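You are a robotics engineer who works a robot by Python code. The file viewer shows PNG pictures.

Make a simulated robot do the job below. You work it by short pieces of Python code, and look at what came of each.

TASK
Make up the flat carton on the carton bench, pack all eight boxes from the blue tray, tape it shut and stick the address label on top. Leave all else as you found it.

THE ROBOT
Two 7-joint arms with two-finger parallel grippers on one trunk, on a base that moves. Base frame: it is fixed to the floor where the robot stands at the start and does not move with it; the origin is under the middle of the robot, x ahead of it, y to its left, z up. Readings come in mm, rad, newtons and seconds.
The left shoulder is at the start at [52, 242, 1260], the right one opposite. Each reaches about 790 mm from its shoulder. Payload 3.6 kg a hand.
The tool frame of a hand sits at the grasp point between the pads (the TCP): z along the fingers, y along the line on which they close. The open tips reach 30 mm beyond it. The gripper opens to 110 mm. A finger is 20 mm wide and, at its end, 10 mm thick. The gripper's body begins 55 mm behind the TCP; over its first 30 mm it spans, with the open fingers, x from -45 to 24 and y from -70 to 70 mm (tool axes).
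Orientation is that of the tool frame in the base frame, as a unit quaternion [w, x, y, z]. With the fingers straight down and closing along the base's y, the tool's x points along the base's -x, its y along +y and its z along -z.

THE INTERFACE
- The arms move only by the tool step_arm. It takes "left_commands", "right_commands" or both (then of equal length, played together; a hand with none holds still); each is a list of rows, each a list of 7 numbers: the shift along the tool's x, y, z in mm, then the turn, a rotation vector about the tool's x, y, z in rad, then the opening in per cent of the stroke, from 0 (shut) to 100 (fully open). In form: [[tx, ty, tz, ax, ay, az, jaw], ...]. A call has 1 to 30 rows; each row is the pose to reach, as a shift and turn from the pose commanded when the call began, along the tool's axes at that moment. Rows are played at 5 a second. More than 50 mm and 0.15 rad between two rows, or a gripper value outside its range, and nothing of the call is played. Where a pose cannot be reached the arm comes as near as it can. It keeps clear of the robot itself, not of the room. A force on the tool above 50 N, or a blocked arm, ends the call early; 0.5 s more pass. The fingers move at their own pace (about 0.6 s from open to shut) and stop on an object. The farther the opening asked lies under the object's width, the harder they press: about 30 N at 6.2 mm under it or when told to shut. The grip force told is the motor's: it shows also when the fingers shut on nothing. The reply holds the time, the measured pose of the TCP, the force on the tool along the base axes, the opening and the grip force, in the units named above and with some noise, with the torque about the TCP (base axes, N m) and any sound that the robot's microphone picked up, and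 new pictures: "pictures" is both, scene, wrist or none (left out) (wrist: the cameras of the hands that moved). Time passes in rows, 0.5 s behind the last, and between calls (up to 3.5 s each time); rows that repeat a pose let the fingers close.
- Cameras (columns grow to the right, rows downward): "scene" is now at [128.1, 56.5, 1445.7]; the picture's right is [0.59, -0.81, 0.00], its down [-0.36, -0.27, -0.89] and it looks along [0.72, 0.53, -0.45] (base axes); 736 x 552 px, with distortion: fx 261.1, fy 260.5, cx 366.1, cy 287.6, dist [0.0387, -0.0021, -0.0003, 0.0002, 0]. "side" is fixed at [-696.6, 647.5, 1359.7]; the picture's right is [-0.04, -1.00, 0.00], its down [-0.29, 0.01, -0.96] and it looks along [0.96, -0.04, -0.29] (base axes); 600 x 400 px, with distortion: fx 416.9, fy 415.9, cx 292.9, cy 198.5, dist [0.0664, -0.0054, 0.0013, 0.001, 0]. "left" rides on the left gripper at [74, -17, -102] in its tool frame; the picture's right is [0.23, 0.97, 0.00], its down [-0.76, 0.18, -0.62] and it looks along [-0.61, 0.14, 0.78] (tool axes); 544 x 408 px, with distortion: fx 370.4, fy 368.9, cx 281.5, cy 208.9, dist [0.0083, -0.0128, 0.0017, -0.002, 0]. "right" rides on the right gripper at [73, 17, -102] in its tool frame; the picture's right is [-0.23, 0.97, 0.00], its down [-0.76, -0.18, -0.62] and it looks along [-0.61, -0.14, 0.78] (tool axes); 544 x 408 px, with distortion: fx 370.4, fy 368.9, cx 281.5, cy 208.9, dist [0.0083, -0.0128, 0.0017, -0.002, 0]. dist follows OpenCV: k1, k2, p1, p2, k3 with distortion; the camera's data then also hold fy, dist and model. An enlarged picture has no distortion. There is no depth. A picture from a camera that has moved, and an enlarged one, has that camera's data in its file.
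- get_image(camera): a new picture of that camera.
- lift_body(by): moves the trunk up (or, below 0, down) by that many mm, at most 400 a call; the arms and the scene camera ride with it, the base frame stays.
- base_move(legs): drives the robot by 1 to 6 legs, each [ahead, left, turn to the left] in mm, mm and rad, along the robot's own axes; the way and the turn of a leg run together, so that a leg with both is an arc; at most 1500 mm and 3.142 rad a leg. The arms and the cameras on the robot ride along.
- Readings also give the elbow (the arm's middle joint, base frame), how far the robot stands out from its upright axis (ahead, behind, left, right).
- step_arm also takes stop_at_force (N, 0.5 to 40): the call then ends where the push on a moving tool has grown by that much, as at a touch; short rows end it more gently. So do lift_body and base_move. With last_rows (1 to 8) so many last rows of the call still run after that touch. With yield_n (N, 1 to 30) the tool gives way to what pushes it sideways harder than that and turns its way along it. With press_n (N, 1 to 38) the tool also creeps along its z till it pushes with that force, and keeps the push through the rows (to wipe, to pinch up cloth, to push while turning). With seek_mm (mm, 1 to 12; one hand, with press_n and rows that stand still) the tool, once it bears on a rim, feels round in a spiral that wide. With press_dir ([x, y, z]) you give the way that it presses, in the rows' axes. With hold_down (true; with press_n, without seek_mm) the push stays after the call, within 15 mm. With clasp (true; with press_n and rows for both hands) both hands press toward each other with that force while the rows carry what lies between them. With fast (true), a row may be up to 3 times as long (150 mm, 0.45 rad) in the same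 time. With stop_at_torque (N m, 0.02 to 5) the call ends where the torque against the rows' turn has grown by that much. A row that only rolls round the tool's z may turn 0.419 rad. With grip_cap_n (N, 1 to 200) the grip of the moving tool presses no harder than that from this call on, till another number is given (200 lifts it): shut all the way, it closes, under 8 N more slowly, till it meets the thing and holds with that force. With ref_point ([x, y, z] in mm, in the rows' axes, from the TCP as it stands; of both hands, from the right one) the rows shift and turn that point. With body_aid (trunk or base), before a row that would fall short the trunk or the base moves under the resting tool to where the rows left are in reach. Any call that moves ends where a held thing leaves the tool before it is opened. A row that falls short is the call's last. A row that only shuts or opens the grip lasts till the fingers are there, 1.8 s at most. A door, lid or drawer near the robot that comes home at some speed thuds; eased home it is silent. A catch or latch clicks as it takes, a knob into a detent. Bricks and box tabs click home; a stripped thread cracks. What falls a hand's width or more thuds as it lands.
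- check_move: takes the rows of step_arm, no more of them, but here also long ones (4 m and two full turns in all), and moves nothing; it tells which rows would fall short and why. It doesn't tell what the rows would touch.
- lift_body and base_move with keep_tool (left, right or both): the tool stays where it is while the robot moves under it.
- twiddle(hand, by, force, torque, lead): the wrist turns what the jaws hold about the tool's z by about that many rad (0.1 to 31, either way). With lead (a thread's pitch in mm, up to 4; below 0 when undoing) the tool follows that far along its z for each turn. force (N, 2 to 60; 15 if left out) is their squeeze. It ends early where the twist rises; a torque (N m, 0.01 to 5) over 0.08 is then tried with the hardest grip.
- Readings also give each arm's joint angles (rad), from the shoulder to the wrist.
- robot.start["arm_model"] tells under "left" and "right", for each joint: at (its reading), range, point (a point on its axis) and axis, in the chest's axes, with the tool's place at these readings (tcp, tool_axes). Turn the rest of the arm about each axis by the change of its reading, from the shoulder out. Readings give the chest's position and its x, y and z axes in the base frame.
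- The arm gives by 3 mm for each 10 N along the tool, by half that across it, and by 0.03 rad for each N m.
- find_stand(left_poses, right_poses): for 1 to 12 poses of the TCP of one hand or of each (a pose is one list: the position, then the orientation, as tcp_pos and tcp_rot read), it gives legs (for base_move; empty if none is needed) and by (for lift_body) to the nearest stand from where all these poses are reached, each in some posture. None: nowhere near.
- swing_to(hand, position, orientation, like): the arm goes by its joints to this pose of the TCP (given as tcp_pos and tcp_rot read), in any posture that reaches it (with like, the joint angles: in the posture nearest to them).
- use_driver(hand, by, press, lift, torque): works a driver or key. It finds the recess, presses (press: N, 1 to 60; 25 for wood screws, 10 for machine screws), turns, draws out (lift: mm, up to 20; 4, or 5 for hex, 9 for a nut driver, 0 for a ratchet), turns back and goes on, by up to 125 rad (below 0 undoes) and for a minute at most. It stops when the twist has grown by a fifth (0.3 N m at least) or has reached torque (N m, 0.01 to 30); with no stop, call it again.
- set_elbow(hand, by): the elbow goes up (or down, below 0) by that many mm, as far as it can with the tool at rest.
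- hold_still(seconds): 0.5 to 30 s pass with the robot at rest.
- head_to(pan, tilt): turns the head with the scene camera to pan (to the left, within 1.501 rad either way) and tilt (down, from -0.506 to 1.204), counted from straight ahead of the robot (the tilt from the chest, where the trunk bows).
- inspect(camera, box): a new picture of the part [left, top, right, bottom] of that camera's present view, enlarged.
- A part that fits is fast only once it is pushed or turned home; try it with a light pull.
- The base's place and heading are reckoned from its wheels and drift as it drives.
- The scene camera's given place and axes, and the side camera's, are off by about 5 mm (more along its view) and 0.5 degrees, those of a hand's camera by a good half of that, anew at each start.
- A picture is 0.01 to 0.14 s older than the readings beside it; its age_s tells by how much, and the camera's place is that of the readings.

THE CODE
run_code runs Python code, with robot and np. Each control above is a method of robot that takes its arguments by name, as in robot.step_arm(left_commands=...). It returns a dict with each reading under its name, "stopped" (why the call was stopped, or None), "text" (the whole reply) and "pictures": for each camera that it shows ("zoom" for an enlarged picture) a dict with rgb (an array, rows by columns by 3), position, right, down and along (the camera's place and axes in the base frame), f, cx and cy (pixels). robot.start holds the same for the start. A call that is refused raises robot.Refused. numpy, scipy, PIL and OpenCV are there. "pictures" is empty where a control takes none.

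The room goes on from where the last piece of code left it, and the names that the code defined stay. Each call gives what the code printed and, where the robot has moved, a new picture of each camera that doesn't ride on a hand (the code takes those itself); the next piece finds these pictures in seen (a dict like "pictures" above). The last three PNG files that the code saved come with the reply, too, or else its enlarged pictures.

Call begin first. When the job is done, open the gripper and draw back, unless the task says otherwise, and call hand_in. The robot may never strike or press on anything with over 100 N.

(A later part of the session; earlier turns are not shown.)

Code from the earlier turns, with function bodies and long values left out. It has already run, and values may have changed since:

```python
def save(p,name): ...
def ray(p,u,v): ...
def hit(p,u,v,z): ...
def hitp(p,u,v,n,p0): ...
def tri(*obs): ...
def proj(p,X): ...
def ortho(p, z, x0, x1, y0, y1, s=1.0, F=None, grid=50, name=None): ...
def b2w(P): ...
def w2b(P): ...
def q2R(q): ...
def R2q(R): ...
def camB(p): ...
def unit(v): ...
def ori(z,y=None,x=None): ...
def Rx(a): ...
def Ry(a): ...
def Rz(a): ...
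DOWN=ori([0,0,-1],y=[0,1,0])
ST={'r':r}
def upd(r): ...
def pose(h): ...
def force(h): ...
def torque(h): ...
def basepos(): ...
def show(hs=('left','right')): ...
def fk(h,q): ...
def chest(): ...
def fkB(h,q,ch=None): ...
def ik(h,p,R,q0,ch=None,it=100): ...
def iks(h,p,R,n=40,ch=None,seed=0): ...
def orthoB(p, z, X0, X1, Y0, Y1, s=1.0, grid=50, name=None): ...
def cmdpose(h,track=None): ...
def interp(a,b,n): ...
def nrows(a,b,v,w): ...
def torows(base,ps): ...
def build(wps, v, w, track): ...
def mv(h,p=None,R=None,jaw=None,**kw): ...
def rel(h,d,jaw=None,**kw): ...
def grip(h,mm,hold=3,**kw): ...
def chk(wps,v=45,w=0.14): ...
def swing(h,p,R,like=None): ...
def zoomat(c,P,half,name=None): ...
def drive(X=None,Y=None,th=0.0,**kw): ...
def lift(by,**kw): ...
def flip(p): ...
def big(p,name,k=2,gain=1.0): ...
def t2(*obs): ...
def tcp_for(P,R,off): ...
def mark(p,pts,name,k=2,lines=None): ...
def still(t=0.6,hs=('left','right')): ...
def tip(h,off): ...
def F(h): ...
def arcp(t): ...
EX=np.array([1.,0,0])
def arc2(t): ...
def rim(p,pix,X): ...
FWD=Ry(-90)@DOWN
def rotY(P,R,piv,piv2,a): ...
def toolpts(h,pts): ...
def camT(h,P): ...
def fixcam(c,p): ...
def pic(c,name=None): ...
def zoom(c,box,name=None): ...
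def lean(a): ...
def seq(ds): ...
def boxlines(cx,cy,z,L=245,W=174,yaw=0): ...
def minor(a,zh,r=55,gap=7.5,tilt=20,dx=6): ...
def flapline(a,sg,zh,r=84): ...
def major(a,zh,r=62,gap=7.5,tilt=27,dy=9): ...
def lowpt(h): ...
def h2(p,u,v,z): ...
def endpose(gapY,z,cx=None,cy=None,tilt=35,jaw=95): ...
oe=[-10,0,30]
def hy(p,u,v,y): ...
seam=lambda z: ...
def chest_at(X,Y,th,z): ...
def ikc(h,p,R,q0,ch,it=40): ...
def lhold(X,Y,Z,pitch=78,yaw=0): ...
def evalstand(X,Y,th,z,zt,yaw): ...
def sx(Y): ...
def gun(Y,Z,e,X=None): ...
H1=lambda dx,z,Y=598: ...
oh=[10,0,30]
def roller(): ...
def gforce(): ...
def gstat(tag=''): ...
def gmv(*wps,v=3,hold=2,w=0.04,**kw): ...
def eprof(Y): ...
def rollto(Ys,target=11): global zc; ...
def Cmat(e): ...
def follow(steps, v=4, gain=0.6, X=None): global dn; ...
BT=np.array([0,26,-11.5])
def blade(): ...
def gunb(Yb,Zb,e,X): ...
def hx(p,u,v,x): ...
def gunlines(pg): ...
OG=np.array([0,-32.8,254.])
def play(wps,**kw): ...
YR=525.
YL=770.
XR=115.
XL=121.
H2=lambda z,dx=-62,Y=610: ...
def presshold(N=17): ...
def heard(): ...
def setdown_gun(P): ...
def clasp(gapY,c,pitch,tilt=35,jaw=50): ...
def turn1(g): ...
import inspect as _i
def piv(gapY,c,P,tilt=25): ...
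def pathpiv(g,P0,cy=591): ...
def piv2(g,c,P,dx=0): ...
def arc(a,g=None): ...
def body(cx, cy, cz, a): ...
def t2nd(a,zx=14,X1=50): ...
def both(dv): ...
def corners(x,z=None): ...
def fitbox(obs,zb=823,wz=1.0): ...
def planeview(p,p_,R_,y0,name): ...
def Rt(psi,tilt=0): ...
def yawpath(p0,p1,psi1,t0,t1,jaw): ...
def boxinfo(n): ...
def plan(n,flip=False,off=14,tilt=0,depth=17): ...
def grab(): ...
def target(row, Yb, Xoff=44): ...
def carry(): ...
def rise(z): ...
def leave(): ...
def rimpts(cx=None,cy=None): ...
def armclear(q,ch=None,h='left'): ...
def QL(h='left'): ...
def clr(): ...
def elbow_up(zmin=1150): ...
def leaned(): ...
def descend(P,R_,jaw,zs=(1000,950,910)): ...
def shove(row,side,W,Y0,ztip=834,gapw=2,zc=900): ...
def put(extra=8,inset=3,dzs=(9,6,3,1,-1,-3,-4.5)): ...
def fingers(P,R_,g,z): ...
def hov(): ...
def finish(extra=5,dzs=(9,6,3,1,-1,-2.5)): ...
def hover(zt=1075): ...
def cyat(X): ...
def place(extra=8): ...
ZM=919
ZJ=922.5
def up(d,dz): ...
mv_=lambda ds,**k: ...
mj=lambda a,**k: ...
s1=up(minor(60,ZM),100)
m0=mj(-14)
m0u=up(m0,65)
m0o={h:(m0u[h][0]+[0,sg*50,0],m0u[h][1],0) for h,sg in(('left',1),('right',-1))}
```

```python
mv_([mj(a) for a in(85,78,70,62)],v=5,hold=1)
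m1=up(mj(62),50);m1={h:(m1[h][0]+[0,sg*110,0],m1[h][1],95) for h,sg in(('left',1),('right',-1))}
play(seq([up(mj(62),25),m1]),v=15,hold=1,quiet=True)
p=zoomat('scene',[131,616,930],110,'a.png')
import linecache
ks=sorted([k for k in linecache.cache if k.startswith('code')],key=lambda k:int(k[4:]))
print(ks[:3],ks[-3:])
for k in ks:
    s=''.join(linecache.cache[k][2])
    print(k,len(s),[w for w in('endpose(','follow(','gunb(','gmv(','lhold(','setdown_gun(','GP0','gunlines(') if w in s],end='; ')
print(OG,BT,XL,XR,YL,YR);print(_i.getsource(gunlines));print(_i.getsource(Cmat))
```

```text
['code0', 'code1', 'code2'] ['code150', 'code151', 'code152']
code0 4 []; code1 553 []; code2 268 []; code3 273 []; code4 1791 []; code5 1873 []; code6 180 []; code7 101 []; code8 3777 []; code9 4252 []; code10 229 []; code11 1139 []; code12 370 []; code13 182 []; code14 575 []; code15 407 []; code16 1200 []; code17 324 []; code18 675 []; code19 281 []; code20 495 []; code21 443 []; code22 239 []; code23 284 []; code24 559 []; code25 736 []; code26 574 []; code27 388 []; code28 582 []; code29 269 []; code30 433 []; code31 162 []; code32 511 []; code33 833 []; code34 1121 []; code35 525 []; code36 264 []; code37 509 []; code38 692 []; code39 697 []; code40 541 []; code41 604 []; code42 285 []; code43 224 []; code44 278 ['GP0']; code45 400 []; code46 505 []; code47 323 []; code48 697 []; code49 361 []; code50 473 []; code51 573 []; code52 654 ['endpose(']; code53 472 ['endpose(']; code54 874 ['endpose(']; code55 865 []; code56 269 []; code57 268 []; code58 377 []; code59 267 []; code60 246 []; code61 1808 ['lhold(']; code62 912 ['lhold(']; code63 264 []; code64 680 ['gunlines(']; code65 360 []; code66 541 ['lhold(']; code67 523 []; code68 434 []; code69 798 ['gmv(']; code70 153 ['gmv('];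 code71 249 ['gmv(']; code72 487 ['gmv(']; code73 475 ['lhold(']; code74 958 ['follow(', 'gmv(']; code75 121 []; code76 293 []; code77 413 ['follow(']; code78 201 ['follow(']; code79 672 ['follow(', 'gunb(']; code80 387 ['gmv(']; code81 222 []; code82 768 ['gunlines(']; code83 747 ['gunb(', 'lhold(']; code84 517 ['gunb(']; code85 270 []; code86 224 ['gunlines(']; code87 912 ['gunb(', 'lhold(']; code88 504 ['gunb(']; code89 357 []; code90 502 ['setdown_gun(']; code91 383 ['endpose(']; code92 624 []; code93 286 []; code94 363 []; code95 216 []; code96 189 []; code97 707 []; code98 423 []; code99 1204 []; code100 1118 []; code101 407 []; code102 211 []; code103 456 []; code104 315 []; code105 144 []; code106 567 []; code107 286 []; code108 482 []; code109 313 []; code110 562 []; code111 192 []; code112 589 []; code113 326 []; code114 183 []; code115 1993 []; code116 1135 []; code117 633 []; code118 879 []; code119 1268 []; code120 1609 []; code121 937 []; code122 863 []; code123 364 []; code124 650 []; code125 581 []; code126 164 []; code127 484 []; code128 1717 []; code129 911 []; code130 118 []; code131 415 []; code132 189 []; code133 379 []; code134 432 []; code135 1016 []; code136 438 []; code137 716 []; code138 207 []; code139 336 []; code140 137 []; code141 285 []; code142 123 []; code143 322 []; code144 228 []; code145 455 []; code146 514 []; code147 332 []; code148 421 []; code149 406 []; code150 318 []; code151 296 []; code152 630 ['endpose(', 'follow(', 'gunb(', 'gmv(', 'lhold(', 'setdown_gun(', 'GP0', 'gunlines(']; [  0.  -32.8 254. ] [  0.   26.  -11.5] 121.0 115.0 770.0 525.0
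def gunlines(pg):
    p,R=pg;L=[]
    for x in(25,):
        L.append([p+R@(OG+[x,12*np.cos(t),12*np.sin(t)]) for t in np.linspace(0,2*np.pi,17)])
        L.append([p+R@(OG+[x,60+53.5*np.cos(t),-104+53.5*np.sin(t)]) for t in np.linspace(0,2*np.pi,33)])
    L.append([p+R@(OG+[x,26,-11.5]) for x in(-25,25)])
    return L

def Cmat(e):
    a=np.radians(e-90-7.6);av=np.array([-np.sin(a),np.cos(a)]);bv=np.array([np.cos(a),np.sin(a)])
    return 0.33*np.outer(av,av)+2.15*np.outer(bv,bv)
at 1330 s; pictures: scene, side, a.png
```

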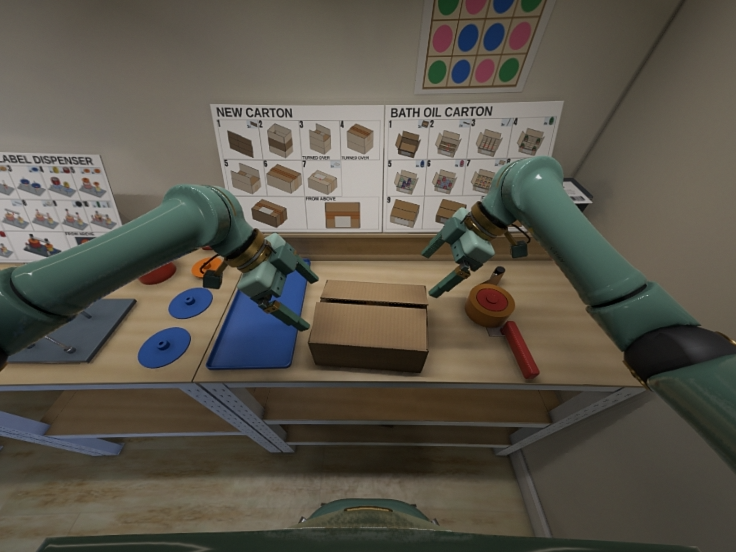

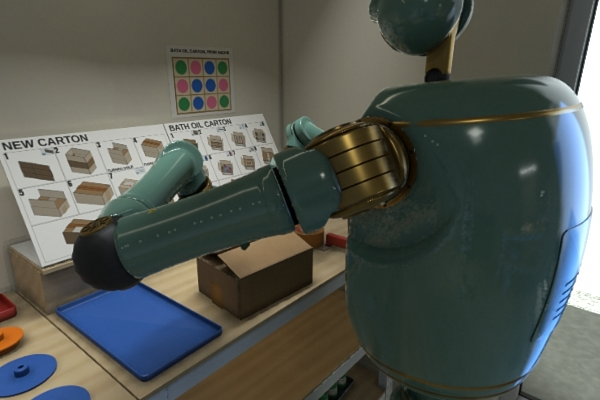

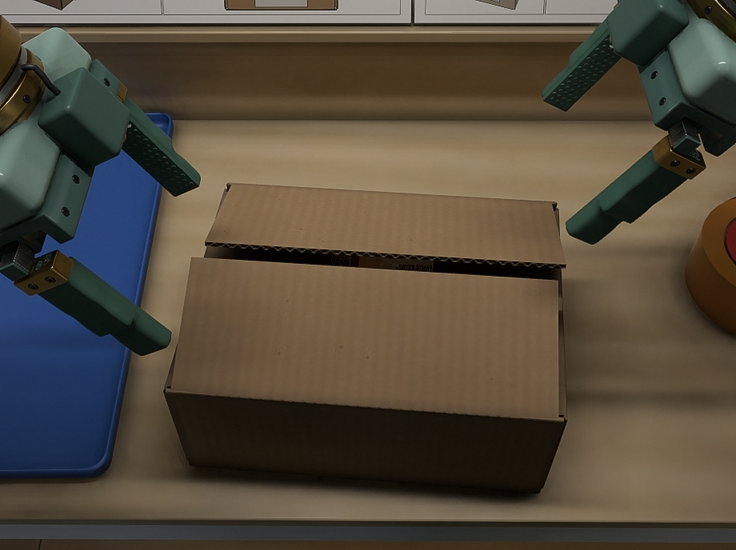

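```python
CX,CY=131.,615.
play(seq([endpose(165,985),endpose(148,890)]),v=15,hold=1,quiet=True)
for g in (138,132,128,125.5,124,122.5,121,119.5):
    play(seq([endpose(g,890)]),v=3,track=True,hold=3,quiet=True)
    print(g,F('left').round(1),F('right').round(1),torque('left'),torque('right'))
    if min(F('left')[1],-F('right')[1])>4.5: break
CX,CY=125.,622.
play(seq([endpose(g,890)]),v=3,track=True,hold=3)
print(tip('left',oe),tip('right',oe));yl_,yr_=tip('left',oe)[1],tip('right',oe)[1]
play(seq([endpose(128,890),endpose(150,905),endpose(200,1030,tilt=30)]),v=10,track=True,hold=2,quiet=True)
PR=pic('right');PL=pic('left')
seam=lambda z:[[CX,CY-123,z],[CX,CY+123,z]]
mark(PR,None,'a.png',lines=[boxlines(CX,CY,922.5,245.5,176),seam(951)]);mark(PL,None,'b.png',lines=[boxlines(CX,CY,922.5,245.5,176),seam(951)])
```

```text
138 [0.2 0.2 1.4] [ 0.8 -0.1  0. ] [0. 0. 0.] [-0.01  0.03 -0.02]
132 [-0.  -1.1  0.1] [ 0.2 -0.2 -0.1] [ 0.03  0.03 -0.03] [0.04 0.03 0.01]
128 [-0.5  1.7 -0.2] [-0.5 -2.6  0.3] [ 0.08 -0.02 -0.13] [-0.07  0.02 -0.12]
125.5 [-0.3  2.5 -0.1] [-0.8 -2.7  0.1] [ 0.05  0.01 -0.17] [-0.03 -0.04 -0.15]
124 [-0.1  2.3 -0.3] [ 0.2 -2.6 -0.1] [ 0.08 -0.01 -0.16] [-0.06  0.01 -0.18]
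122.5 [0.2 3.3 0. ] [ 1.8 -3.5  1.1] [ 0.08 -0.   -0.16] [-0.06 -0.03 -0.17]
121 [0.  6.3 0.3] [ 0.4 -5.2  0. ] [ 0.1  -0.   -0.17] [-0.07 -0.01 -0.13]
L p [125.1 770.9 911.2] z [ 0.01 -0.57 -0.82] y [1.   0.01 0.  ] F [-1.1  3.7  0.2] T [ 0.11 -0.03 -0.03] gap 104.3 gf 0.0 elb [-107. 1051. 1081.] q [ 0.92  0.73 -1.03  1.62  1.9  -1.4  -0.53]
R p [124.7 474.3 908.6] z [-0.01  0.56 -0.83] y [-1. -0.  0.] F [ 0.7 -6.9 -0.5] T [-0.13 -0.02  0.02] gap 104.3 gf 0.0 elb [-130.  245. 1012.] q [ 0.63  0.5  -0.53  1.62  1.79 -1.84 -0.42]
left joints allow a turn about the tool's z of: [2.443, -3.665] | right joints allow a turn about the tool's z of: [3.491, -2.618]
[125.32 745.68 892.19] [124.56 499.4  889.43]
at 1346 s; pictures: scene, side, a.png, b.png
```

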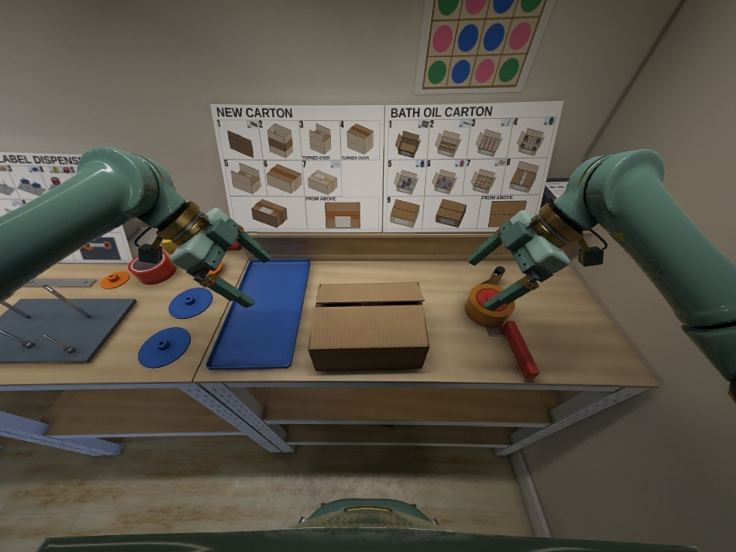

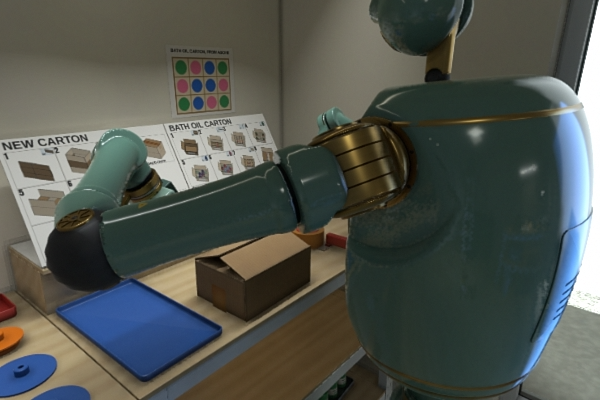

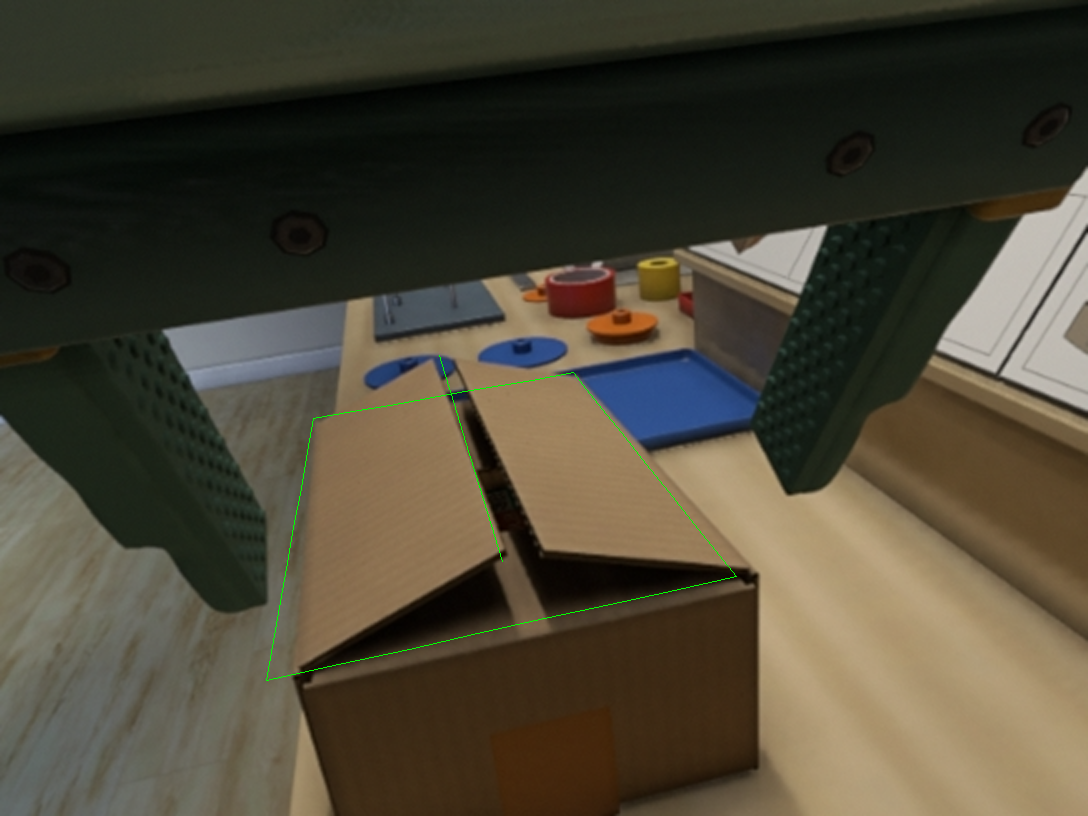

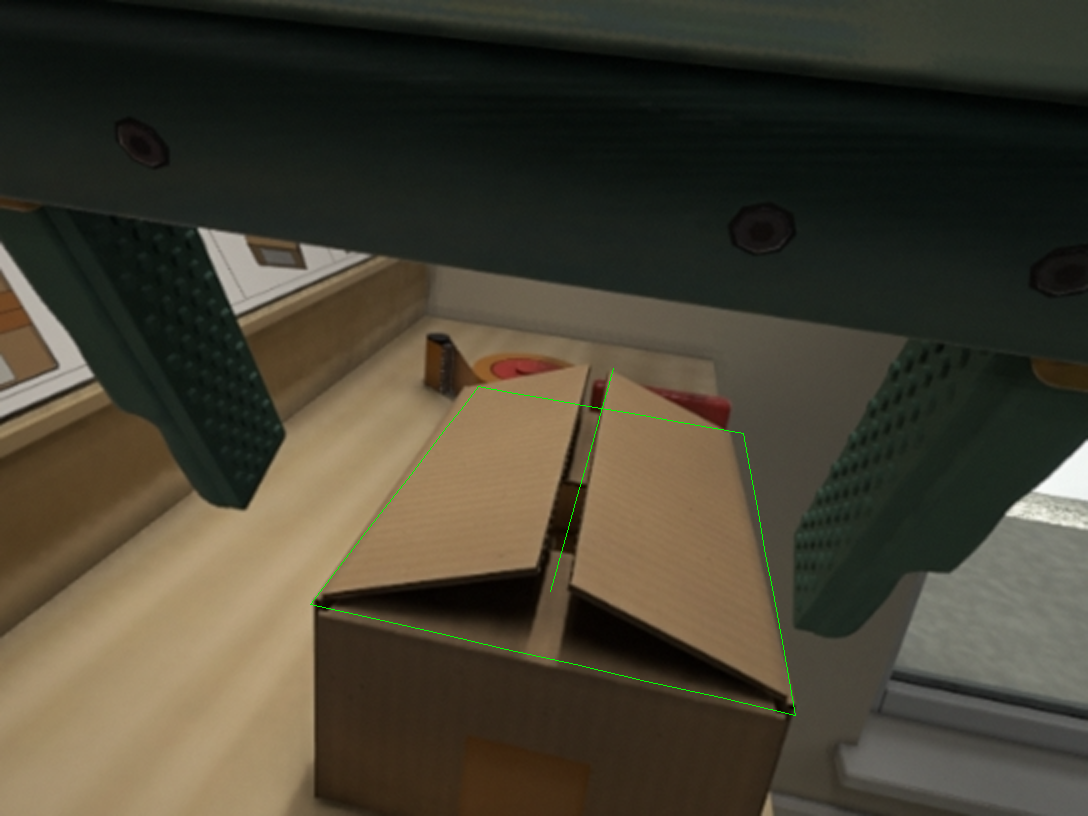

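```python
print(hy(PR,300,678,499.4),hy(PR,756,578,499.4),hy(PL,316,606,745.7),hy(PL,790,712,745.7))
print('bottom legs',hy(PR,492,735,499.4),hy(PR,608,707,499.4),hy(PL,467,738,745.7),hy(PL,589,765,745.7))
play({'left':[([40,850,1100],DOWN,0)],'right':[([150,330,1040],Rz(45)@DOWN,100),([200,290,1010],Ry(5)@DOWN,100)]},v=22,w=0.12,hold=2,quiet=True)
G8=pic('right');orthoB(G8,874,120,360,200,400,4,grid=20,name='a.png')
mv('right',[70,285,1030],Ry(8)@DOWN,hold=2,quiet=True)
G9=pic('right');orthoB(G9,861,-20,240,220,380,3.5,grid=20,name='b.png');big(G9,'c.png')
```

```text
[ 48.13 499.4  920.09] [221.31 499.4  919.26] [210.09 745.7  923.01] [ 39.22 745.7  923.86]
bottom legs [111.25 499.4  872.9 ] [158.35 499.4  872.89] [148.2  745.7  877.23] [101.28 745.7  878.85]
at 1351 s; pictures: scene, side, a.png, b.png, c.png
```

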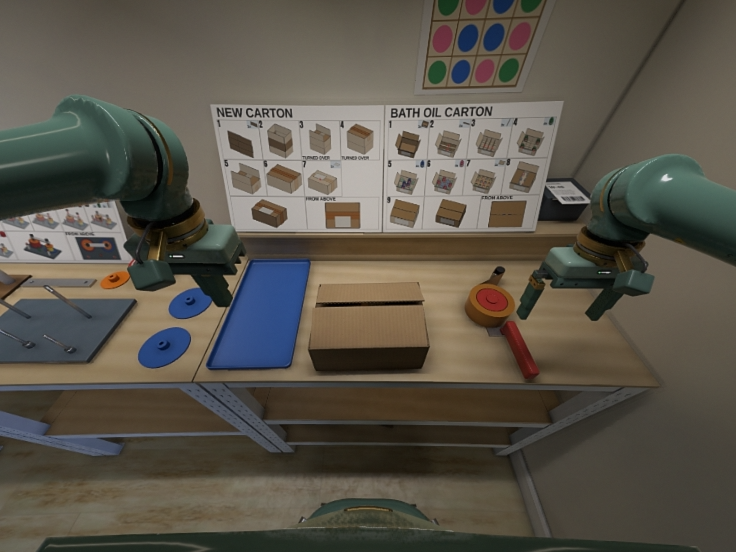

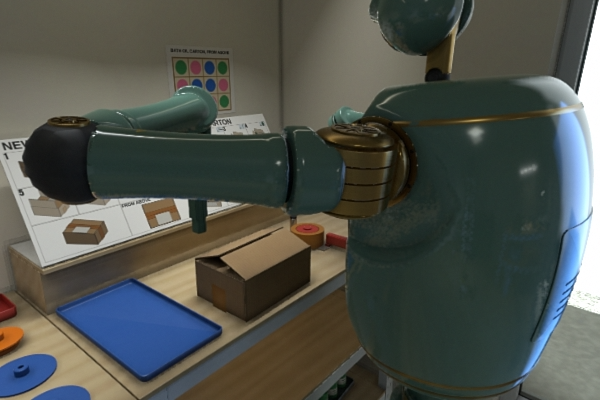

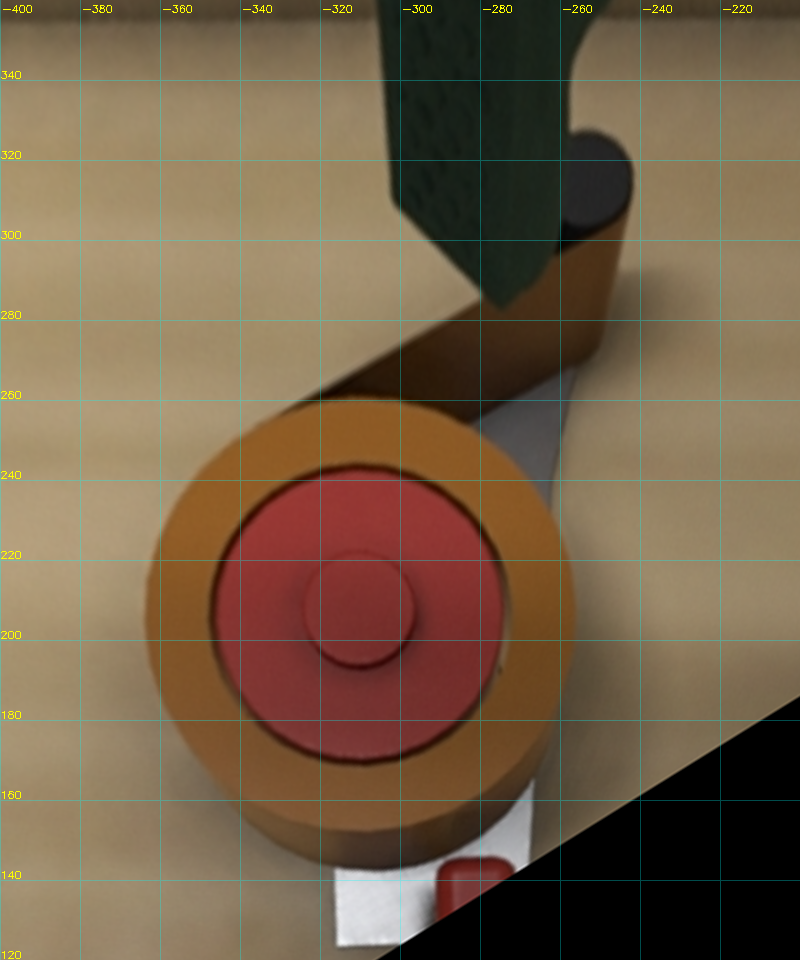

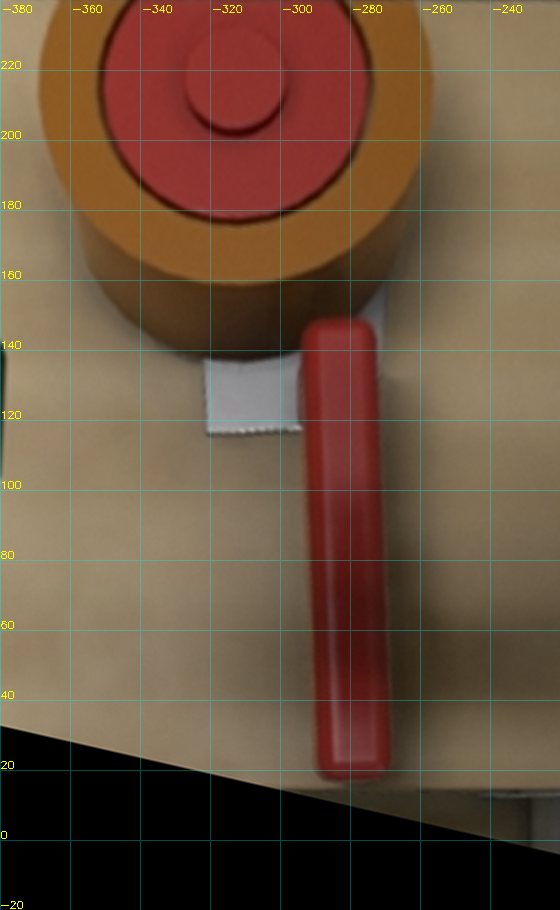

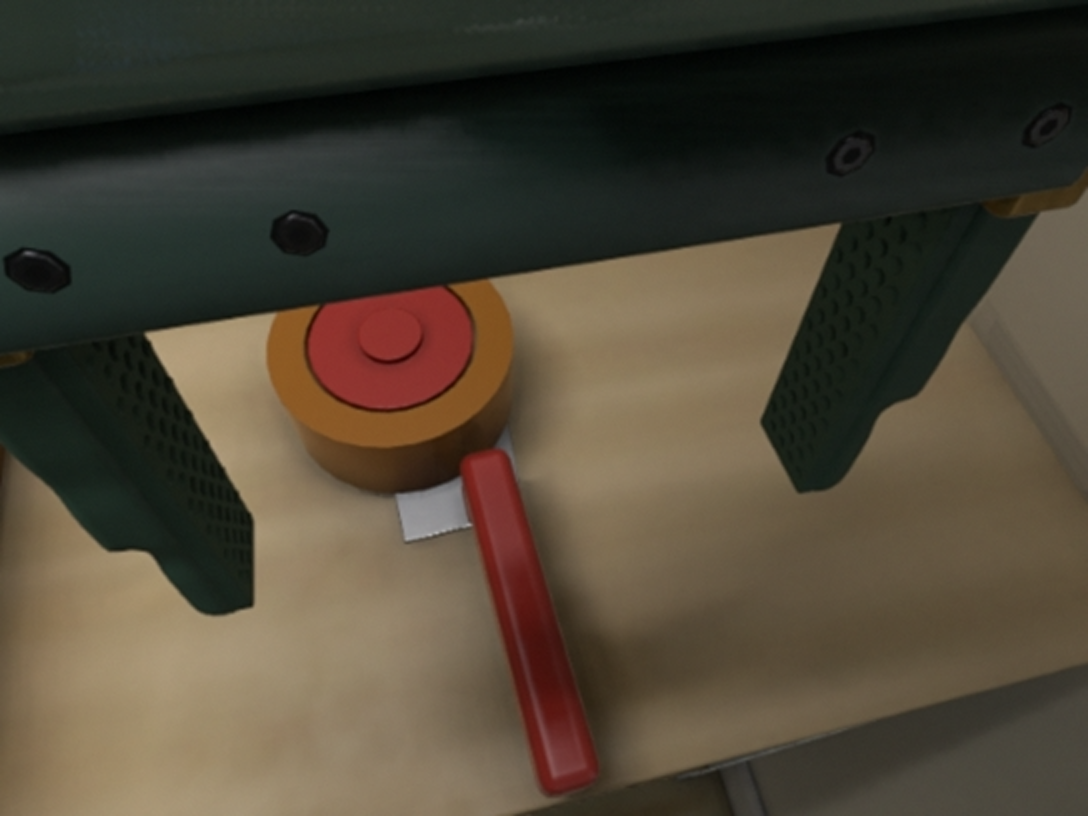

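```python
mv('right',[60,350,1100],DOWN,55,quiet=True)
drive(-500,600,th=None);print(chest()[0])
RGF=Rz(1.8)@FWD
W={'right':[([-40,290,1020],Ry(-35)@DOWN),([-50,279,900],Ry(-55)@DOWN)]}
play(W,v=22,hold=2,quiet=True)
Ha=pic('right');big(Ha,'a.png')
play({'right':[([-45,277,870],Ry(-75)@DOWN),([-35,277.2,848],RGF)]},v=15,hold=2)
Hb=pic('right');big(Hb,'b.png')
```

```text
base [-502.51  600.59    0.01] None
[-465.09  601.83 1245.  ]
R p [-34.9 275.8 848.7] z [ 1.    0.03 -0.01] y [-0.03  1.    0.  ] F [ 0.4  0.3 -1.1] T [ 0.02 -0.02  0.01] gap 60.5 gf 0.1 elb [-391.  127. 1040.] q [ 0.28  0.92 -1.1   1.61 -1.13 -1.1   2.69]
right joints allow a turn about the tool's z of: [0.349, -6.283]
at 1359 s; pictures: scene, side, a.png, b.png
```

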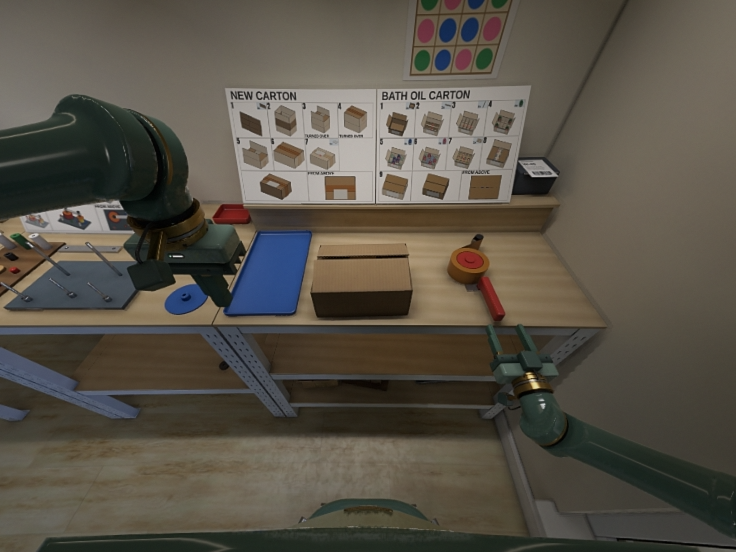

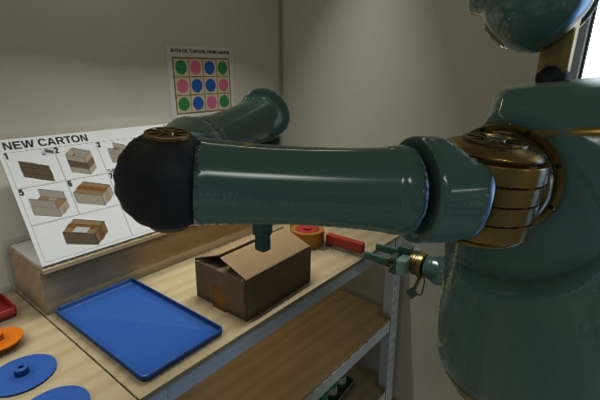

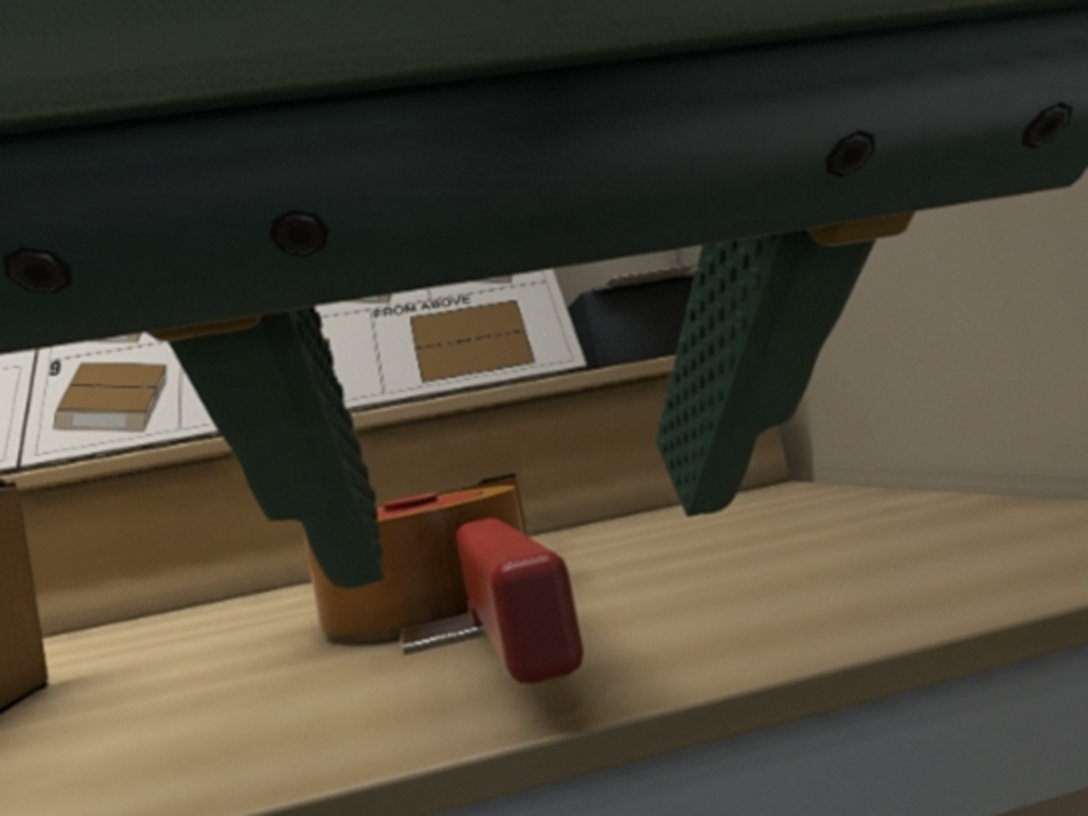

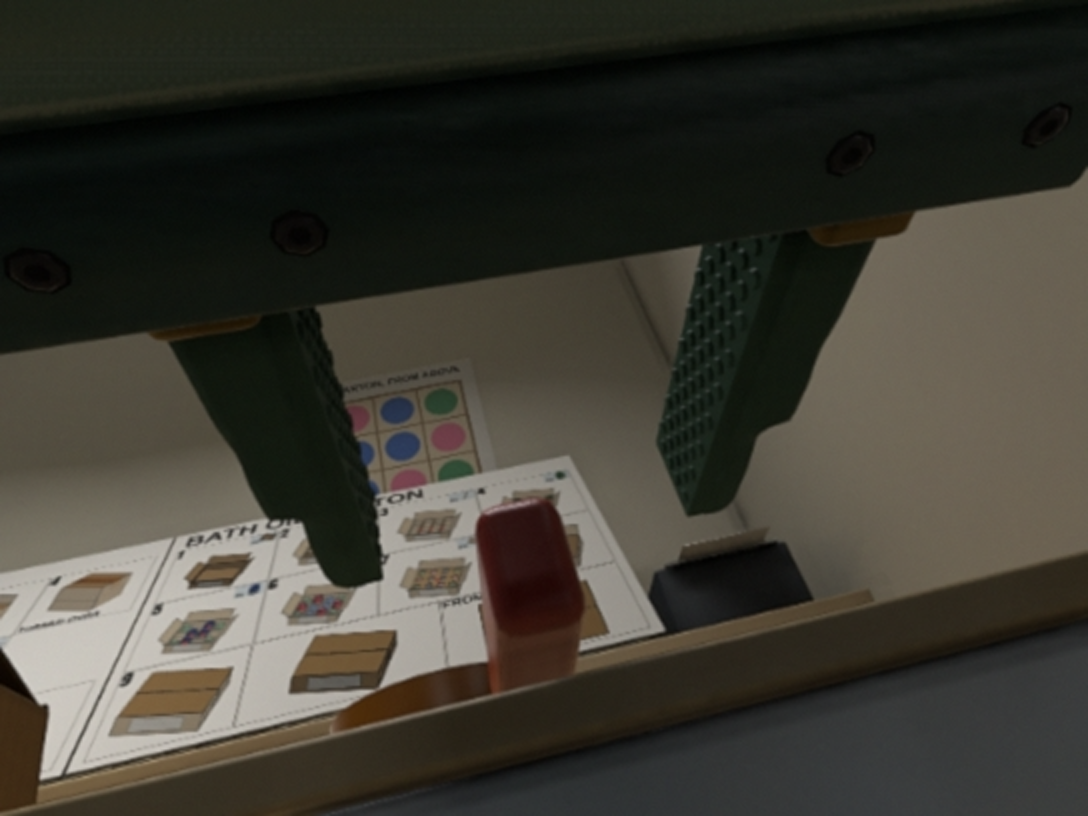

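```python
hc=t2((Ha,538,618),(Hb,529,565));print(hc);hc=hc[0]
assert abs(hc[0]-21)<8 and abs(hc[1]-279)<6
u=Rz(1.8)@EX;gp=np.r_[(hc+38*u)[:2],847.5]
play({'right':[(np.r_[(hc-25*u)[:2],849],RGF,42),(gp+[0,0,1.5],RGF,42)]},v=8,stop_at_force=5,hold=1,quiet=True)
mv('right',gp,RGF,v=3,hold=2,quiet=True)
grip('right',0,hold=6,grip_cap_n=200)
GP2=pose('right')
rel('right',[0,0,12],v=3,hold=3,track=True,quiet=True)
rel('right',[0,0,25],v=5,hold=3,track=True)
lift(190);show(('right',))
W={'right':[([30,320,1130],Ry(-60)@DOWN),([30,340,1200],Ry(-25)@DOWN),([20,350,1230],DOWN)]}
chk(W)
```

```text
(array([ 23.51, 278.26, 847.19]), [0.5, 0.5])
R p [ 63.  279.2 847.4] z [1.   0.03 0.  ] y [-0.03  1.    0.  ] F [-0.4  0.3  0. ] T [-0.04  0.04  0.04] gap 21.7 gf 29.9 elb [-333.  167. 1022.] q [ 0.52  0.75 -1.13  1.3  -1.2  -0.92  2.72]
right joints allow a turn about the tool's z of: [0.349, -6.283]
R p [ 62.6 278.9 885.1] z [1.   0.03 0.  ] y [-0.03  1.    0.  ] F [ 0.7  0.5 -3.8] T [-0.11  0.54 -0.01] gap 21.7 gf 30.5 elb [-340.  149. 1037.] q [ 0.51  0.83 -1.08  1.46 -1.08 -0.88  2.57]
right joints allow a turn about the tool's z of: [0.524, -6.283]
chest [-495.59  600.18 1431.1 ] None
R p [  63.2  277.8 1072.9] z [1.   0.03 0.  ] y [-0.03  1.    0.  ] F [ 0.2 -0.2 -4.4] T [-0.13  0.54  0.  ] gap 21.7 gf 29.6 elb [-382.  192. 1184.] q [ 0.28  0.62 -0.65  1.34 -1.45 -0.54  2.48]
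every row is in reach
at 1373 s; pictures: scene, side
```

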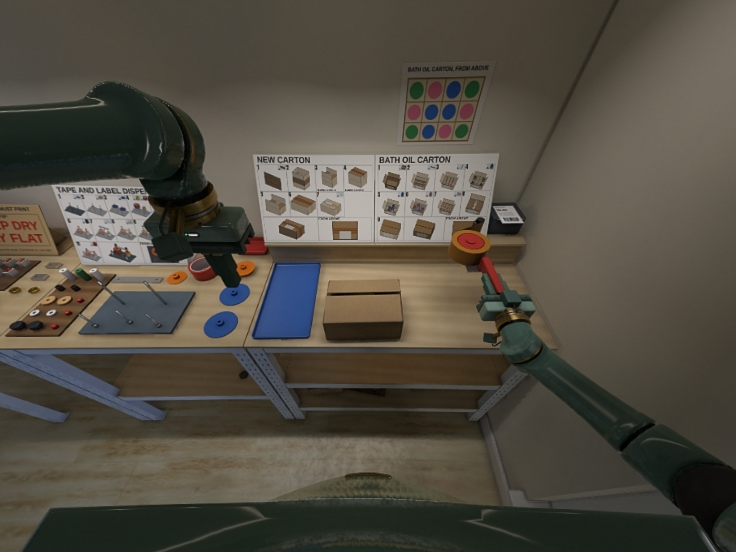

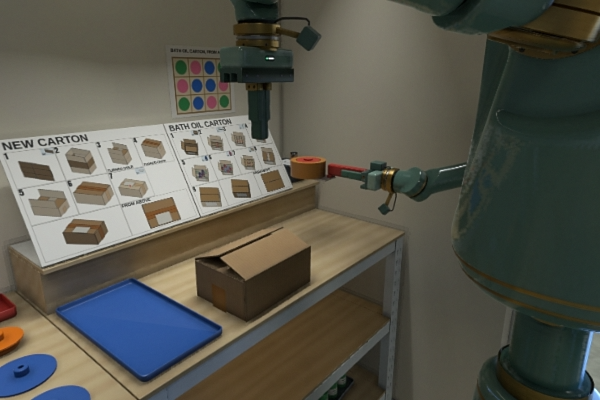

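```python
play(W,v=15,w=0.08,hold=1,quiet=True)
play({'right':[([-30,330,1320],DOWN)],'left':[([-120,830,1230],Ry(-15)@DOWN,95)]},v=15,quiet=True)
lift(1370-chest()[0][2])
drive(-358,738,th=0);show()
r=upd(robot.head_to(pan=-0.1,tilt=0.95))
mv('left',[20,680,1126],Rz(-10)@DOWN,hold=2,quiet=True)
Lb=pic('left');big(Lb,'a.png')
mv('left',[-20,740,1036],Rz(-35)@Ry(-55)@DOWN,quiet=True)
mv('right',*gun(560,1011,90,X=125),v=15,hold=2)
pg=pose('right');O=pg[0]+pg[1]@OG;print(O)
def gl2(pg):
    p,R=pg;L=[]
    for x in(-25,25):
        L.append([p+R@(OG+[x,12*np.cos(t),12*np.sin(t)]) for t in np.linspace(0,2*np.pi,17)])
    L.append([p+R@(OG+[x,26,-11.5]) for x in(-25,25)])
    return L
Lc=zoomat('left',O,90);mark(Lc,None,'b.png',lines=gl2(pg))
mv('left',[60,780,1046],Rz(-75)@Ry(-50)@DOWN,hold=2,quiet=True)
Ld=zoomat('left',O,90);mark(Ld,None,'c.png',lines=gl2(pg))
```

```text
chest [-489.73  601.51 1368.3 ] None
base [-356.07  746.08    0.  ] None
L p [  27.2  969.  1168.1] z [ 0.26  0.   -0.97] y [0. 1. 0.] F [0.5 0.6 0.3] T [ 0.01 -0.01 -0.02] gap 104.8 gf 0.1 elb [-139. 1234. 1366.] q [ 1.62  1.02 -1.64  2.29  1.82 -1.74  1.81]
R p [ 117.7  468.8 1257.2] z [-0.02 -0.   -1.  ] y [ 0.01  1.   -0.  ] F [ 0.3  0.7 -4.5] T [-0.06  0.02  0.  ] gap 21.7 gf 30.2 elb [-101.  282. 1419.] q [ 1.83  0.86 -1.64  1.65  2.43 -2.06  1.5 ]
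R p [ 124.2  592.8 1263.6] z [ 0. -0. -1.] y [ 0.  1. -0.] F [ 0.   0.  -3.9] T [-0.08  0.01 -0.01] gap 21.7 gf 29.8 elb [ -49.  360. 1437.] q [ 1.86  0.55 -1.66  1.57  2.43 -1.97  1.67]
right joints allow a turn about the tool's z of: [1.92, -5.236]
[ 124.6   559.8  1009.63]
at 1394 s; pictures: scene, side, a.png, b.png, c.png
```

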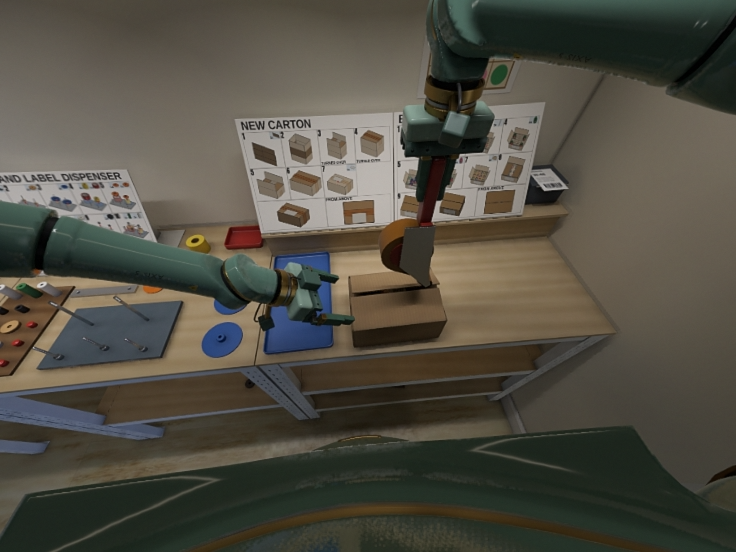

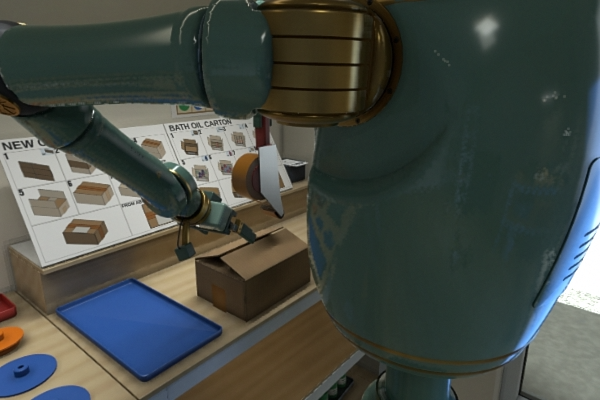

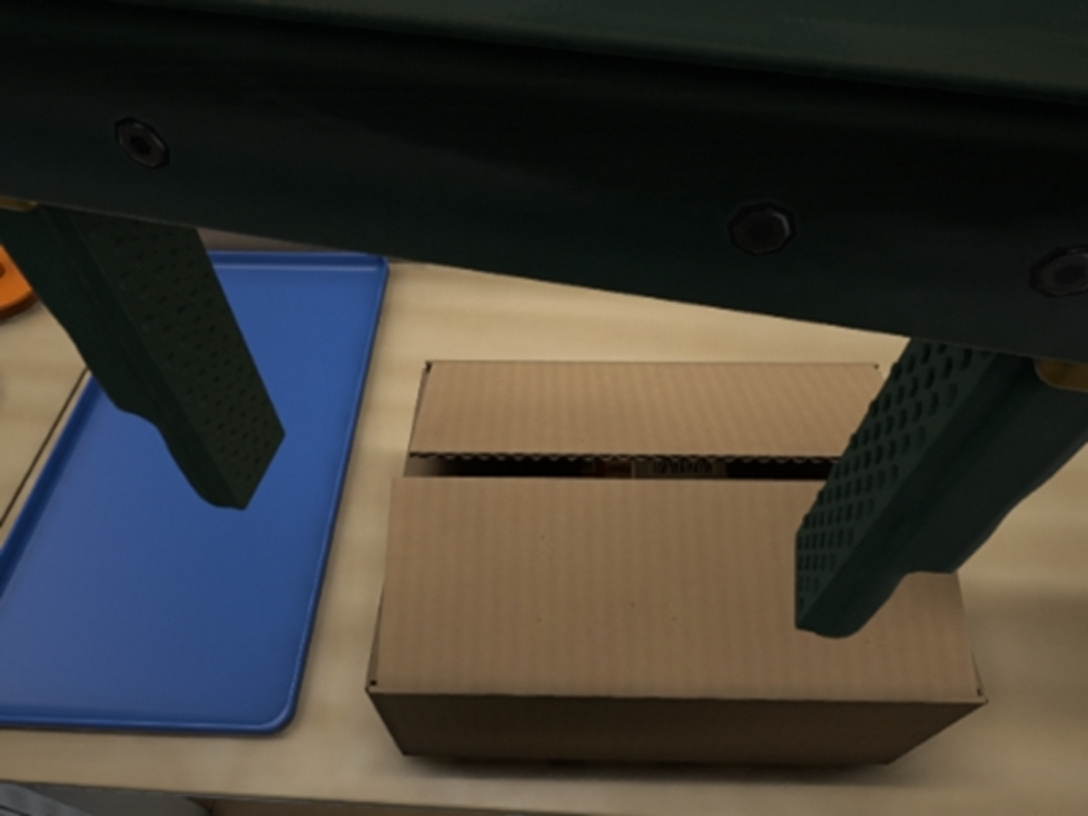

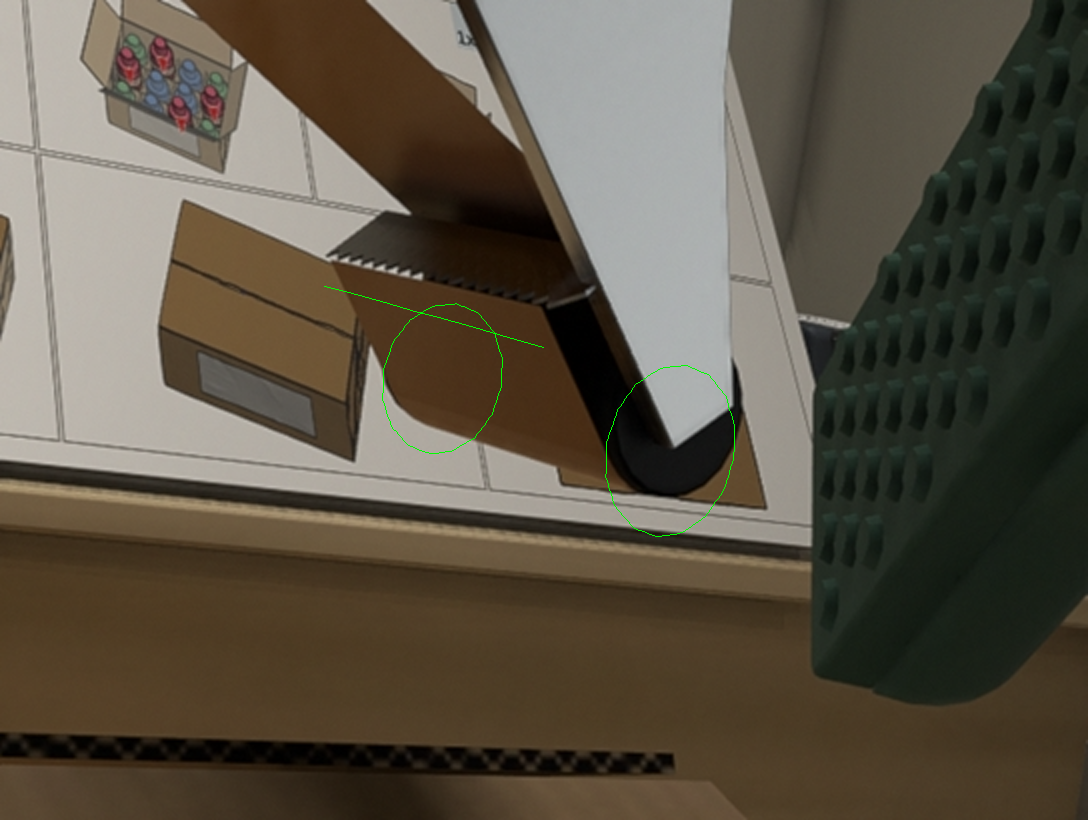

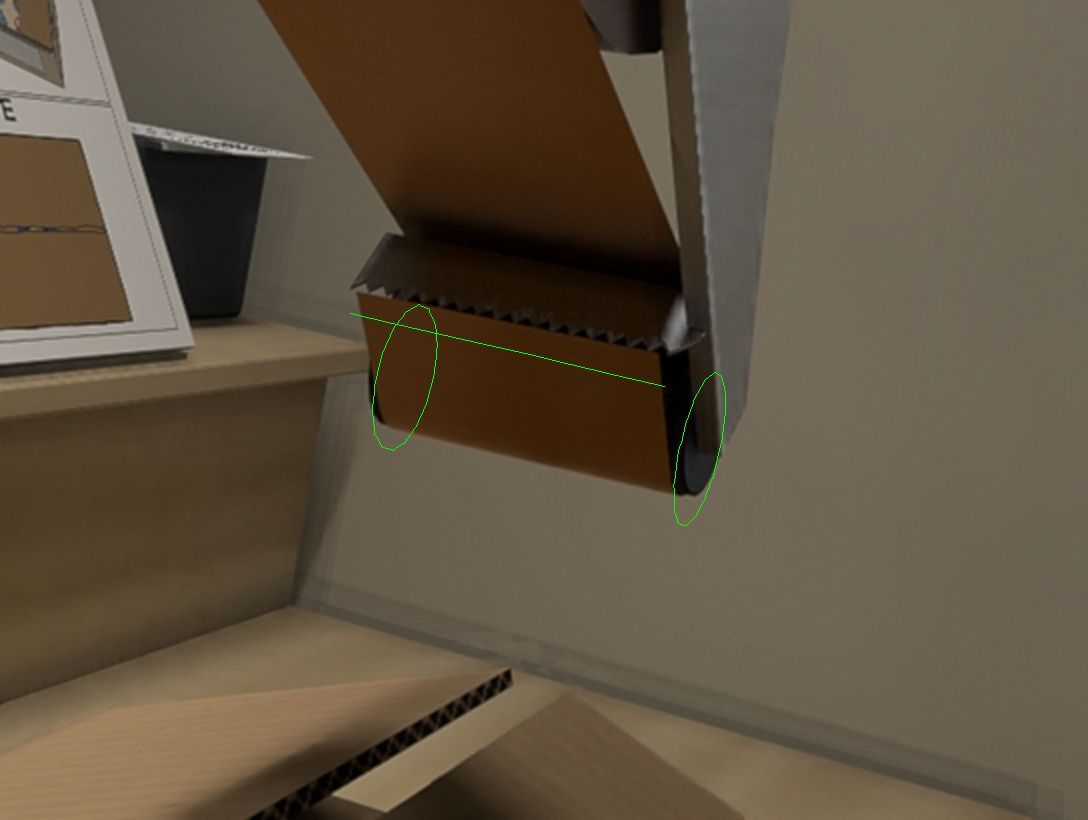

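```python
a=t2((Lc,331,260),(Ld,353,288));b=t2((Lc,552,304),(Ld,668,352));print(a,b)
for P in(a[0],b[0]): print(pg[1].T@(P-pg[0]))
print(OG+BT)
cs=[h2(Lb,*uv,922.5).round(1) for uv in[(369,692),(987,702),(428,362),(879,364)]];print(cs)
print('tray',h2(Lb,290,728,838),h2(Lb,389,258,838))
```

```text
(array([ 150.18,  584.95, 1024.99]), [0.1, 0.1]) (array([  99.99,  585.28, 1026.34]), [0.5, 0.5])
[-25.59  -7.64 238.66]
[ 24.6   -7.34 237.22]
[  0.   -6.8 242.5]
[array([ 38.2, 745.5, 922.5]), array([ 47.8, 504.4, 922.5]), array([212.1, 745.8, 922.5]), array([223.1, 504.4, 922.5])]
tray [ 43.05 800.13 838.  ] [390.97 810.03 838.  ]
at 1394 s; pictures: none, as the robot has not moved
```

```python
OG=np.array([-0.5,-33.5,249.5])
YL,YR,XL,XR=747.5,502.,125.3,135.
DZ=-84.3
mv('right',*gun(520,1046,95),v=15,quiet=True)
H1=lambda dx,z,Y=600:lhold(sx(Y)+dx,Y,z+DZ,78,-12)
W={'left':[([-10,740,1036],Rz(-35)@Ry(-55)@DOWN,50),(*H1(-60,1075),0),(*H1(22,1058),0)]}
chk({'left':W['left']+[H1(14,1008)]})
play(W,v=18,hold=2)
mv('left',*H1(17,1044),v=6,hold=2,quiet=True)
for dx,z in((16,1032),(14,1022),(13,1014),(12,1010)):
    mv('left',*H1(dx,z),v=4,track=True,hold=2,quiet=True);print(tip('left',oh).round(1),F('left').round(1),torque('left'))
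for i in range(8):
    if F('left')[2]>16: break
    rel('left',[0,0,-1.3],track=True,hold=2,quiet=True);print(tip('left',oh).round(1),F('left').round(1),torque('left'))
Lc=pic('left');big(Lc,'a.png')
Z=zoomat('scene',[125,620,920],90,'b.png')
```

```text
every row is in reach
L p [126.9 605.9 987.3] z [ 0.96 -0.21 -0.21] y [0.21 0.98 0.  ] F [ 0.1 -0.4  0.2] T [0.03 0.04 0.01] gap 0.3 gf 23.8 elb [ -99.  894. 1171.] q [ 0.92 -0.21 -1.94  1.04 -0.04 -1.45  2.41]
left joints allow a turn about the tool's z of: [5.76, -1.047]
[148.2 600.2 948.8] [0.5 0.1 0.2] [-0.06 -0.03 -0.02]
[146.9 601.3 940.9] [2.4 0.2 2.5] [ 0.01 -0.05  0.02]
[144.5 600.5 932.1] [1.5 0.4 3.9] [-0.01 -0.08 -0.01]
[144.8 599.9 927.3] [0.6 0.5 4.1] [-0.03 -0.12  0.03]
[145.1 600.7 926.6] [ 1.4 -0.9  4.3] [-0.05 -0.1   0.05]
[143.9 600.3 926.9] [ 0.3 -1.4  3.7] [-0.05 -0.13  0.  ]
[143.9 599.8 924.9] [ 1.4 -1.1  3.6] [-0.03 -0.15 -0.03]
[145.  600.1 924.7] [1.1 1.9 7.5] [-0.03 -0.2   0.03]
[145.  600.3 924.6] [ 1.2  2.9 10.9] [ 0.   -0.25  0.09]
[145.  600.3 924.6] [ 0.9  2.1 10.6] [-0.04 -0.27  0.04]
[145.  600.3 924.6] [ 0.5  1.3 10.2] [-0.02 -0.25  0.05]
[145.  600.3 924.6] [ 0.9  2.4 10.1] [-0.02 -0.26  0.08]
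at 1412 s; pictures: scene, side, a.png, b.png
```

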